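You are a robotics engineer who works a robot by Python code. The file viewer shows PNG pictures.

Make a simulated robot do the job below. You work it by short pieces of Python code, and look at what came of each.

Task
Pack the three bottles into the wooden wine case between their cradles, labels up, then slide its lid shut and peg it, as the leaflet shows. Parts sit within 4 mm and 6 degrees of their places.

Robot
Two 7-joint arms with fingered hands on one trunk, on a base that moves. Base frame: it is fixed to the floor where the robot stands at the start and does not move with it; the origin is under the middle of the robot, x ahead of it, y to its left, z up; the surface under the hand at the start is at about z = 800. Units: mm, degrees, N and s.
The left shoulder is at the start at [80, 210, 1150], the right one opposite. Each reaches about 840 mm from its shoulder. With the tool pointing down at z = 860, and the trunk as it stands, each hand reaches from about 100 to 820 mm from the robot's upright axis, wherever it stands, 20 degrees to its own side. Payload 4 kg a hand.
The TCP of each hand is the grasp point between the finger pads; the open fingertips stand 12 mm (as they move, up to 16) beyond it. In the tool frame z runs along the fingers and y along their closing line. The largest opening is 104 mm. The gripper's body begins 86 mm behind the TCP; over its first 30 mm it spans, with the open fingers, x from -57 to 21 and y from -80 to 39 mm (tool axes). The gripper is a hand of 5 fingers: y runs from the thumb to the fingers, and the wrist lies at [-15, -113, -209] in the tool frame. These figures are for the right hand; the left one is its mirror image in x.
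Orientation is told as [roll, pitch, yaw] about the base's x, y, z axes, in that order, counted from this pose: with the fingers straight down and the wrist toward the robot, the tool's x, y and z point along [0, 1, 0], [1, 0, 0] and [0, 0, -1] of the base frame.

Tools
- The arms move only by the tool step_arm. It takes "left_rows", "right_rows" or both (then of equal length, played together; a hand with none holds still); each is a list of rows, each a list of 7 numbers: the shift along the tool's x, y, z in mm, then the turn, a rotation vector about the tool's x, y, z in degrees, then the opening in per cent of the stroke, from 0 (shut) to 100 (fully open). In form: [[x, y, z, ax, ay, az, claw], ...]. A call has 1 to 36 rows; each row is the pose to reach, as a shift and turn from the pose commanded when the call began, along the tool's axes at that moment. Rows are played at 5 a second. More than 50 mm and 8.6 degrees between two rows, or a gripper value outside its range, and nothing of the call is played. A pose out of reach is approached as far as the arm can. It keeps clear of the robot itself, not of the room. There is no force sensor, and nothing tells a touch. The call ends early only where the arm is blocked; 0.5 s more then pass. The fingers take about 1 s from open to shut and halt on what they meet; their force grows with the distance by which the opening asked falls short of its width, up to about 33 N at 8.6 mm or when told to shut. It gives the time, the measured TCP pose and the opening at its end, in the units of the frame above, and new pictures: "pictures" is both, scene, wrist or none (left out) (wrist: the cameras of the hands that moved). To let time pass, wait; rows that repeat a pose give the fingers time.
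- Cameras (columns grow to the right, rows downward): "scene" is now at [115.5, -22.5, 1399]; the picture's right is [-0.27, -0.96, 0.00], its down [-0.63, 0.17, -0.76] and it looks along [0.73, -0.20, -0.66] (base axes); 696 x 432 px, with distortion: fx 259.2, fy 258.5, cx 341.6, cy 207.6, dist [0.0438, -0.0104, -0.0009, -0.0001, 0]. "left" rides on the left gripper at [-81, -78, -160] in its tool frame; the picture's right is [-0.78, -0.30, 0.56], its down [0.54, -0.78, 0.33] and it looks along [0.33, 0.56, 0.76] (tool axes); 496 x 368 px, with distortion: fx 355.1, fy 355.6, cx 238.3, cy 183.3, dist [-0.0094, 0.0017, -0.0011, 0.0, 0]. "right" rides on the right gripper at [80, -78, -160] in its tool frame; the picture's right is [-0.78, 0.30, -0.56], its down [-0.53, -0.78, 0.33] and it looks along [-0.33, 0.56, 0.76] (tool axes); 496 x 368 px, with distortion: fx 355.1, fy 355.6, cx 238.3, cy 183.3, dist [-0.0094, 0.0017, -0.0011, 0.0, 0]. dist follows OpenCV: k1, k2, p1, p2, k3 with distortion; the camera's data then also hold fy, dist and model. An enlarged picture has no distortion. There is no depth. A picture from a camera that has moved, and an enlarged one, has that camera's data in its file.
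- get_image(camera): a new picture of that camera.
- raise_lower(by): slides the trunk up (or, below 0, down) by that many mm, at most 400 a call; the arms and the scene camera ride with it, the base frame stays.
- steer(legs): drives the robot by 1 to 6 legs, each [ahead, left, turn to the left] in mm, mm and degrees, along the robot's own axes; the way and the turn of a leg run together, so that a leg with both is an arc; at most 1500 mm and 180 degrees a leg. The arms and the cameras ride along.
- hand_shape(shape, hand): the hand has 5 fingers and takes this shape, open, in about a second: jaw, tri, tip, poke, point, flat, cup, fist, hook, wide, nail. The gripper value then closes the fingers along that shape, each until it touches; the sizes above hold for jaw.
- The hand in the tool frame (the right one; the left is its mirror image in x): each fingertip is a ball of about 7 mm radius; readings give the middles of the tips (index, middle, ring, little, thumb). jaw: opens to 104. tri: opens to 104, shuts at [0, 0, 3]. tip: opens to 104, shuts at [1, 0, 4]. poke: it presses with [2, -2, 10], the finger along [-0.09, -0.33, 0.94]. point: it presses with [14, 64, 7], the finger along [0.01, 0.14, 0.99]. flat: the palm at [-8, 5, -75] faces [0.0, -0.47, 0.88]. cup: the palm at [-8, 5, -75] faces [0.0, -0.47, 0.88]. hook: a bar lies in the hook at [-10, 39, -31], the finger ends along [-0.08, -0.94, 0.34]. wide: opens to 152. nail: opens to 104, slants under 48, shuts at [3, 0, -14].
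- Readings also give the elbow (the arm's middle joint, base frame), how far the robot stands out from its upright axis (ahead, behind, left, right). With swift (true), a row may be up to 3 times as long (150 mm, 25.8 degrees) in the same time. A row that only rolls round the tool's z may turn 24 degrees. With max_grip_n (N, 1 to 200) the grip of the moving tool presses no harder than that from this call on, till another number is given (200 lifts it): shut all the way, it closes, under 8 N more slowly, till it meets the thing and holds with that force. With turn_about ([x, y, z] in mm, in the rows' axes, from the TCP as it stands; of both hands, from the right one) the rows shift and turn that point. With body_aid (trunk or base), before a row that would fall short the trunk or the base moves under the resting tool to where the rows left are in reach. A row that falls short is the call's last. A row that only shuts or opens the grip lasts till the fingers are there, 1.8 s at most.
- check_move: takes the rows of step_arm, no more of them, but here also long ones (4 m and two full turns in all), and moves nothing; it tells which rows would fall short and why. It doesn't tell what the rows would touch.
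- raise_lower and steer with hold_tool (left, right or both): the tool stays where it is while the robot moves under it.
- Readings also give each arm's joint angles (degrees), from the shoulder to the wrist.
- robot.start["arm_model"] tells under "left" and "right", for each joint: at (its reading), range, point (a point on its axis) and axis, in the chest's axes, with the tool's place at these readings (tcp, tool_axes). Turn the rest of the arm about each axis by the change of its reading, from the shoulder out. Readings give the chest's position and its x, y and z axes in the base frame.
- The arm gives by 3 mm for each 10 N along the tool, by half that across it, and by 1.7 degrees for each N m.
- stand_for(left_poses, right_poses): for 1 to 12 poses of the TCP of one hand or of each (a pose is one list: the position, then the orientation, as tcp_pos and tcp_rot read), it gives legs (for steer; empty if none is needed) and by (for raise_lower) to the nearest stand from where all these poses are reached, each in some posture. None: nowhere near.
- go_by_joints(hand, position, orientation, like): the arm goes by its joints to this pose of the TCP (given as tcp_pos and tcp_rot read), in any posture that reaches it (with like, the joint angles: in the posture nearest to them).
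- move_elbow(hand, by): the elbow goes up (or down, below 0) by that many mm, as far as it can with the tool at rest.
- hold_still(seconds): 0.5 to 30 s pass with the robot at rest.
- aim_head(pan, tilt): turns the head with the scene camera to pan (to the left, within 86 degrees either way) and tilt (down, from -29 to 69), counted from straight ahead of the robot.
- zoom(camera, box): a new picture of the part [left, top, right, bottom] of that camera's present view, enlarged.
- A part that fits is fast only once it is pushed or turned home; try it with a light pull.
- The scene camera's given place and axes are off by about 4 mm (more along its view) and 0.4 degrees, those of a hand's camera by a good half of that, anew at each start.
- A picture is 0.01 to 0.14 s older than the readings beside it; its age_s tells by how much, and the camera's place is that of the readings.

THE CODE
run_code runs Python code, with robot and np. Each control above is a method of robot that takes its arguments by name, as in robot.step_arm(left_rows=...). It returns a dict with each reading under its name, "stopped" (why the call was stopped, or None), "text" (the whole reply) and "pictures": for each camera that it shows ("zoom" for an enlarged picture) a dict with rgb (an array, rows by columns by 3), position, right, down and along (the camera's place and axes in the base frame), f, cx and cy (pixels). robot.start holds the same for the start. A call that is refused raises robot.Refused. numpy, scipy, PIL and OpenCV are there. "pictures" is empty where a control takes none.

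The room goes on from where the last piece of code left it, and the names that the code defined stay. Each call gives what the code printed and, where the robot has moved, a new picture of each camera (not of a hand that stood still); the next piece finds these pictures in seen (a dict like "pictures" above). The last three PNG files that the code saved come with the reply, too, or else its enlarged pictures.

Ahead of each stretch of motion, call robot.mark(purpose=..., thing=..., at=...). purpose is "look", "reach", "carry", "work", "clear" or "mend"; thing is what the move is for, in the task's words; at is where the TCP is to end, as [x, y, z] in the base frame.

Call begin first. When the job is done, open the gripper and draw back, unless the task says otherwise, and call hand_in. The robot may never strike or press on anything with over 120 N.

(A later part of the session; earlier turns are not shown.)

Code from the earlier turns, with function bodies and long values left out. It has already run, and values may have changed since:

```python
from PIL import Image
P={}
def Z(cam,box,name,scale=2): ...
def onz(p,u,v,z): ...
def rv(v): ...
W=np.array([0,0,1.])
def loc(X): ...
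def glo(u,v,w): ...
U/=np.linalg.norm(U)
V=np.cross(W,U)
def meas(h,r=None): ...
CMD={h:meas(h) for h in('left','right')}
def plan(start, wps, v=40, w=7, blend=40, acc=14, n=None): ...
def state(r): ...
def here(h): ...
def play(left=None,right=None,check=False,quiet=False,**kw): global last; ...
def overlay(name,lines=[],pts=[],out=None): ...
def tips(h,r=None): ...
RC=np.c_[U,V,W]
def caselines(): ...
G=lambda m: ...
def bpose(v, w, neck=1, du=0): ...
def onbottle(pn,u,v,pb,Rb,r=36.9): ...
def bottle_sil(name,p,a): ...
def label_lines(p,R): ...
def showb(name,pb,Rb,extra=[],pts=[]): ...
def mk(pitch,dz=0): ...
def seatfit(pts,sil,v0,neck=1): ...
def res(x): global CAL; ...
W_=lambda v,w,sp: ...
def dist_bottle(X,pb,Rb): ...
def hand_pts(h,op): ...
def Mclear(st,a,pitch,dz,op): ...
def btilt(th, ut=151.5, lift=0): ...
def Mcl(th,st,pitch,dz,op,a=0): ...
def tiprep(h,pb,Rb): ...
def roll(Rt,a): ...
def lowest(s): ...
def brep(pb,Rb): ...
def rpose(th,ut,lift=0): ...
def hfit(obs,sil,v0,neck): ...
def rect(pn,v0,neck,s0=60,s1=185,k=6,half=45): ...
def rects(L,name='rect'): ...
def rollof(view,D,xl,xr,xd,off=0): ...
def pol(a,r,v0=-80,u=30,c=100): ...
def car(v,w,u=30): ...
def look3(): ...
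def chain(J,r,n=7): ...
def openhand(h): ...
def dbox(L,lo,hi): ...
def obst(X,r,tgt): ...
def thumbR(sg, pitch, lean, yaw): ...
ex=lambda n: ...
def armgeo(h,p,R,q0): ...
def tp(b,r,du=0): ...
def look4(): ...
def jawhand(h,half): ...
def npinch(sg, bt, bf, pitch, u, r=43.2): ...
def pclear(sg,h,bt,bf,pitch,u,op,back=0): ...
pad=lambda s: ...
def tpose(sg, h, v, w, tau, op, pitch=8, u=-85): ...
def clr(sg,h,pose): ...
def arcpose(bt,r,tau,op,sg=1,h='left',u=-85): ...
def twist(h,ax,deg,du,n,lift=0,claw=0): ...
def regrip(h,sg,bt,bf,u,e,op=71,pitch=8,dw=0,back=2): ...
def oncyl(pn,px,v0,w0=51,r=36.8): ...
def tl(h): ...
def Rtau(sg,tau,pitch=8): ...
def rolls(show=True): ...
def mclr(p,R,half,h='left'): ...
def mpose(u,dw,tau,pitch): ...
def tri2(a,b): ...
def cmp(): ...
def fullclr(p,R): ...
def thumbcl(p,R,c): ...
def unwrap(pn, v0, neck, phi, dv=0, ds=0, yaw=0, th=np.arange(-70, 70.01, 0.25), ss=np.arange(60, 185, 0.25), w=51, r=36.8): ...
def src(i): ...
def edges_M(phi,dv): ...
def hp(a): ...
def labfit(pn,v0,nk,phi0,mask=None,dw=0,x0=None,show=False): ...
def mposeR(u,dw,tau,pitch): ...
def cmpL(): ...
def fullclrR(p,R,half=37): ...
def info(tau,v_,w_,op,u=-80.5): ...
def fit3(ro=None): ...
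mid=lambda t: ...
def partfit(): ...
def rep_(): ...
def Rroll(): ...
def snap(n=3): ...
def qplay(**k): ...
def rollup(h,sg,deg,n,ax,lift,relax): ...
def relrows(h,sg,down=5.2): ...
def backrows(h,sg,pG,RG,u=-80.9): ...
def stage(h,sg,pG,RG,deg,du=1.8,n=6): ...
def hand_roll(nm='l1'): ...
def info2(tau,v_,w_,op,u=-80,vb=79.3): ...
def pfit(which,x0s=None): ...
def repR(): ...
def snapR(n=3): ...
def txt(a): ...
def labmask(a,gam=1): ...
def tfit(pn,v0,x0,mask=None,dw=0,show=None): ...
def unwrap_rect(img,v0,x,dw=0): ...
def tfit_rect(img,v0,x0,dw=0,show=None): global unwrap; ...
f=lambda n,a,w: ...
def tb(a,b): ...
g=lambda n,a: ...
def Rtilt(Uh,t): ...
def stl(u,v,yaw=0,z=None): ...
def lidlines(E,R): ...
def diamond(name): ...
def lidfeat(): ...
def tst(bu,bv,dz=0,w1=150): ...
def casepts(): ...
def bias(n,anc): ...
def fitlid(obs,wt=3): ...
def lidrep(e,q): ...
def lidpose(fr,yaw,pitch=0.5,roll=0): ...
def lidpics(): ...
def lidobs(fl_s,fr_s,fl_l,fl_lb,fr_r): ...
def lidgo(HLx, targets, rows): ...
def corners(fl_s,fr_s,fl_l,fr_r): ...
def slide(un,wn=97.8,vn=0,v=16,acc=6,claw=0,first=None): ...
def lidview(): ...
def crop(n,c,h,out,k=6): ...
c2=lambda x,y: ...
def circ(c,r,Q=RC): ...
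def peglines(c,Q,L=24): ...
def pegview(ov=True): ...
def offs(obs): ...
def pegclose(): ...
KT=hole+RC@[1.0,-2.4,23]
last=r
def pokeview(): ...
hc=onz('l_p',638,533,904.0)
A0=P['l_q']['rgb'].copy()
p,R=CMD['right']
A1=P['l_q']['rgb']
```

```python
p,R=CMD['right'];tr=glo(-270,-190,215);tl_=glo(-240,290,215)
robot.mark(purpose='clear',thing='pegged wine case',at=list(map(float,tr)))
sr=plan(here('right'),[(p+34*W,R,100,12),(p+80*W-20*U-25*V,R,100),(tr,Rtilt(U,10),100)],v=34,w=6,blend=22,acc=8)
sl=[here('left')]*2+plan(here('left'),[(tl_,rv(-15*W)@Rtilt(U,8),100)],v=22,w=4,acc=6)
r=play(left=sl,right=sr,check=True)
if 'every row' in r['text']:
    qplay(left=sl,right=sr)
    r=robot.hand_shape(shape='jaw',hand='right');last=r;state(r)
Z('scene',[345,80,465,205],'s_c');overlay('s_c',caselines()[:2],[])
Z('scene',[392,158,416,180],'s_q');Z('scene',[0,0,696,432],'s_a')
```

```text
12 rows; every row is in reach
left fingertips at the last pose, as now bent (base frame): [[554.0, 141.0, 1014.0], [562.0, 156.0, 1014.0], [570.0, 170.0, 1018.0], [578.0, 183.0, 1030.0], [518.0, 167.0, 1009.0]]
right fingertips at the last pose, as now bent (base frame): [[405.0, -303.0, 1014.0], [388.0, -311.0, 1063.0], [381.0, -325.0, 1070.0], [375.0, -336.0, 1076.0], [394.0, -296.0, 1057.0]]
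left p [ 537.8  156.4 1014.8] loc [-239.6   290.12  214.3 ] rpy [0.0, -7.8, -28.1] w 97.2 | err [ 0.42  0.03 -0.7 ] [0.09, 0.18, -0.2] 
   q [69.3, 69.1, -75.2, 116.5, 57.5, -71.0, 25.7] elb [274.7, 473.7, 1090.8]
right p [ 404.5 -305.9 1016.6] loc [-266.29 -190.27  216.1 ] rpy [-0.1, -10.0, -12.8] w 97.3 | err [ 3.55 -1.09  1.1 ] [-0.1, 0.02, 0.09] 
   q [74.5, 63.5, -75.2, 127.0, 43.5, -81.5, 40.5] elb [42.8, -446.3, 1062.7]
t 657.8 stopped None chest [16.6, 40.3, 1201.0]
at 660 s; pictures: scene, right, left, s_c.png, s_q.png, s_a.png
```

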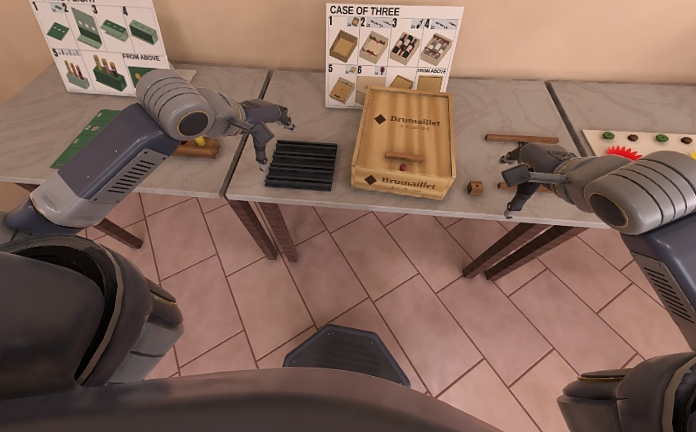

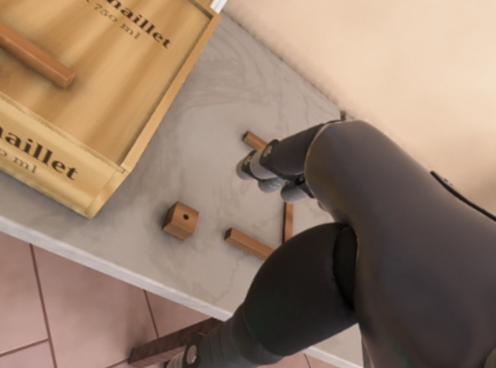

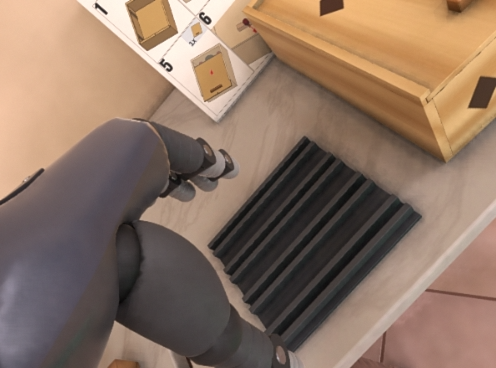

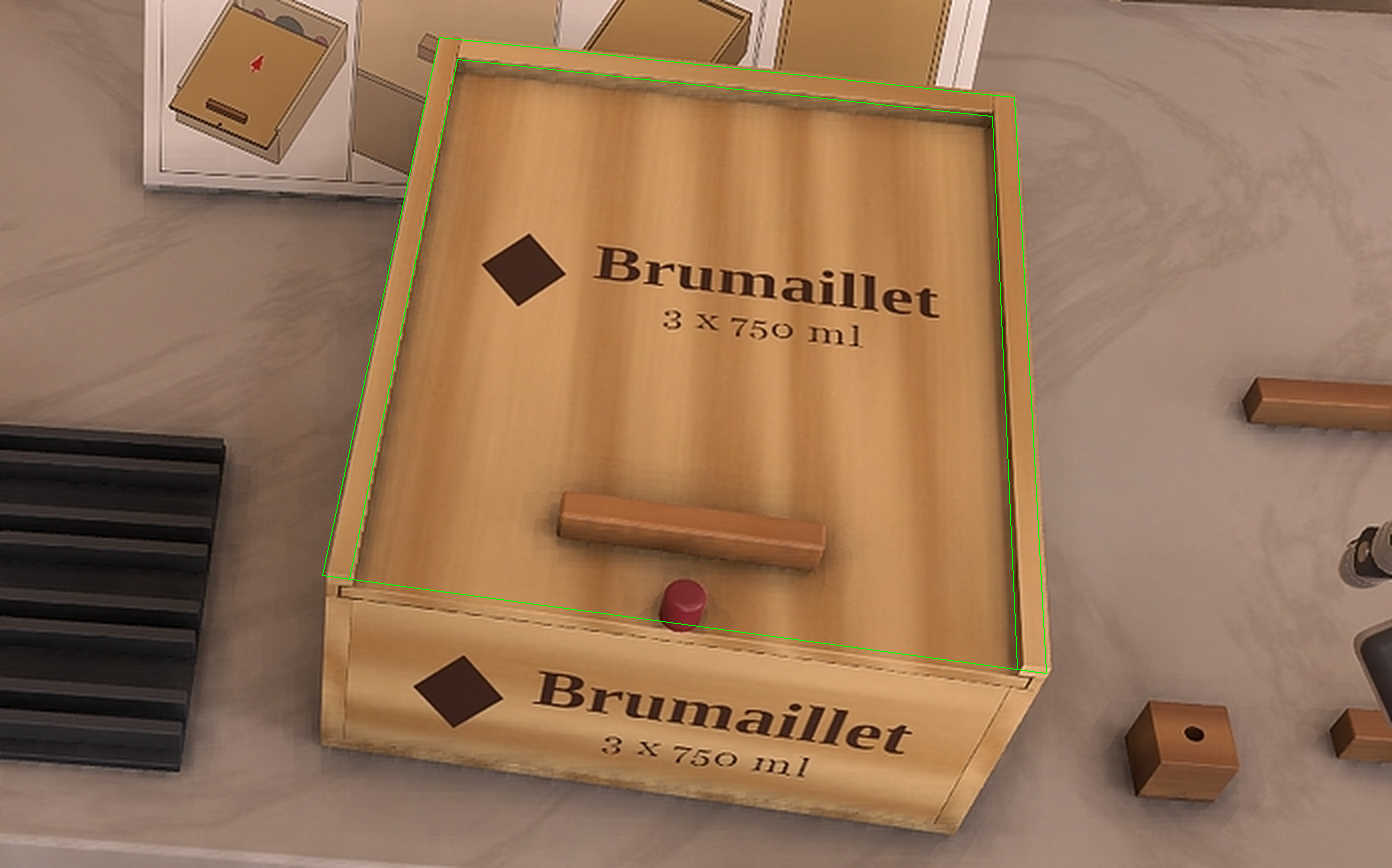

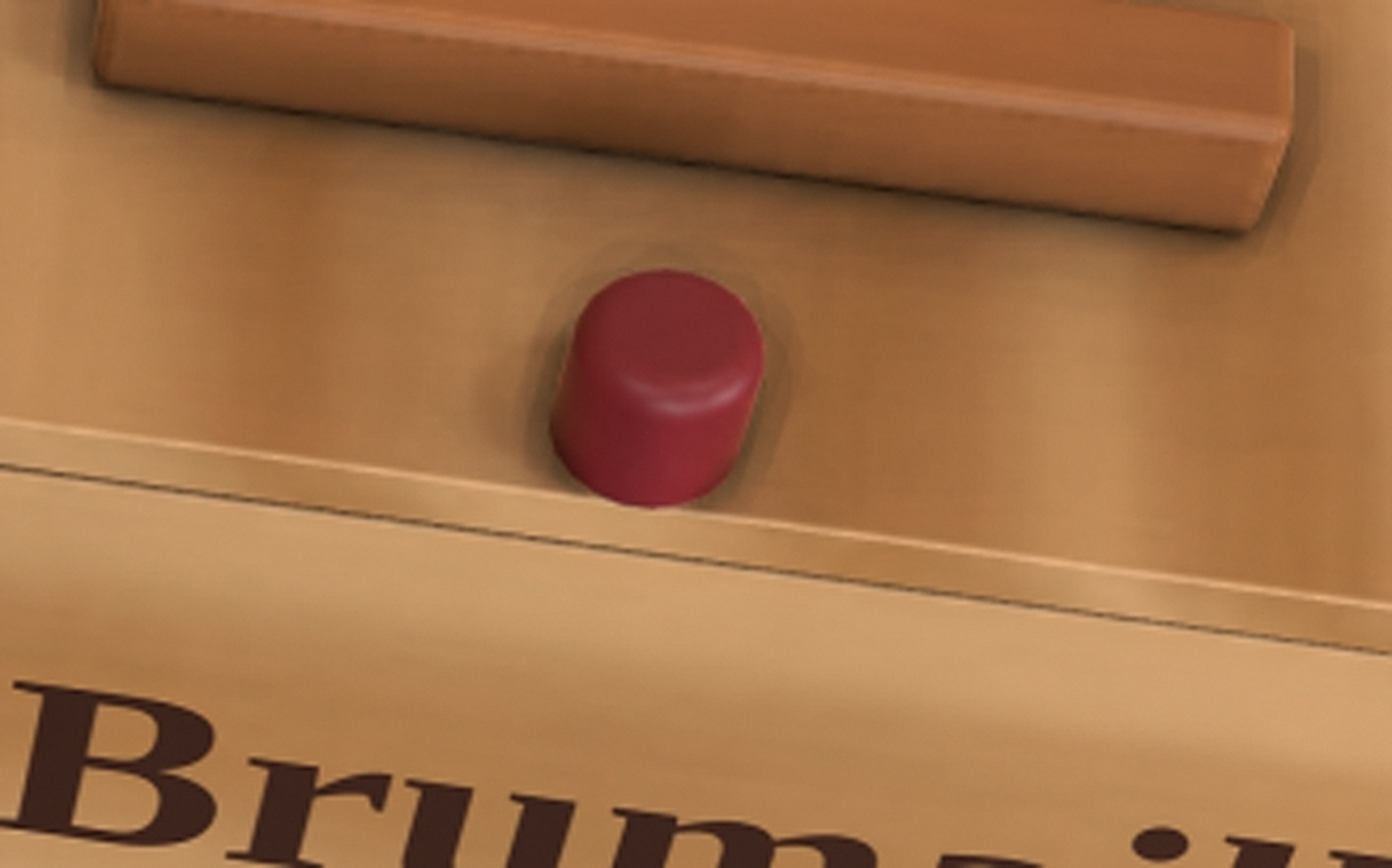

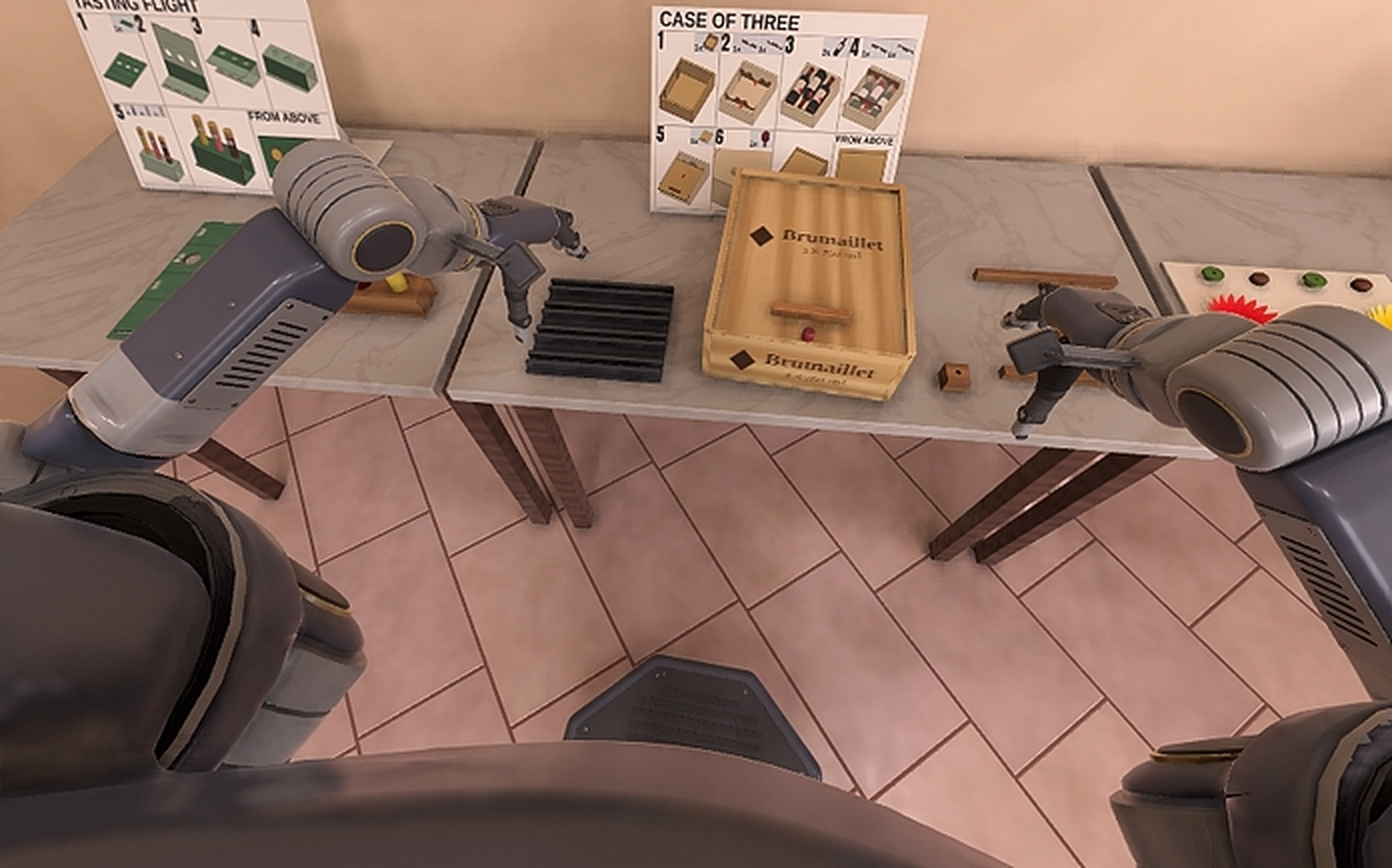

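Request:
hand_in()

```text
Handed in.
```

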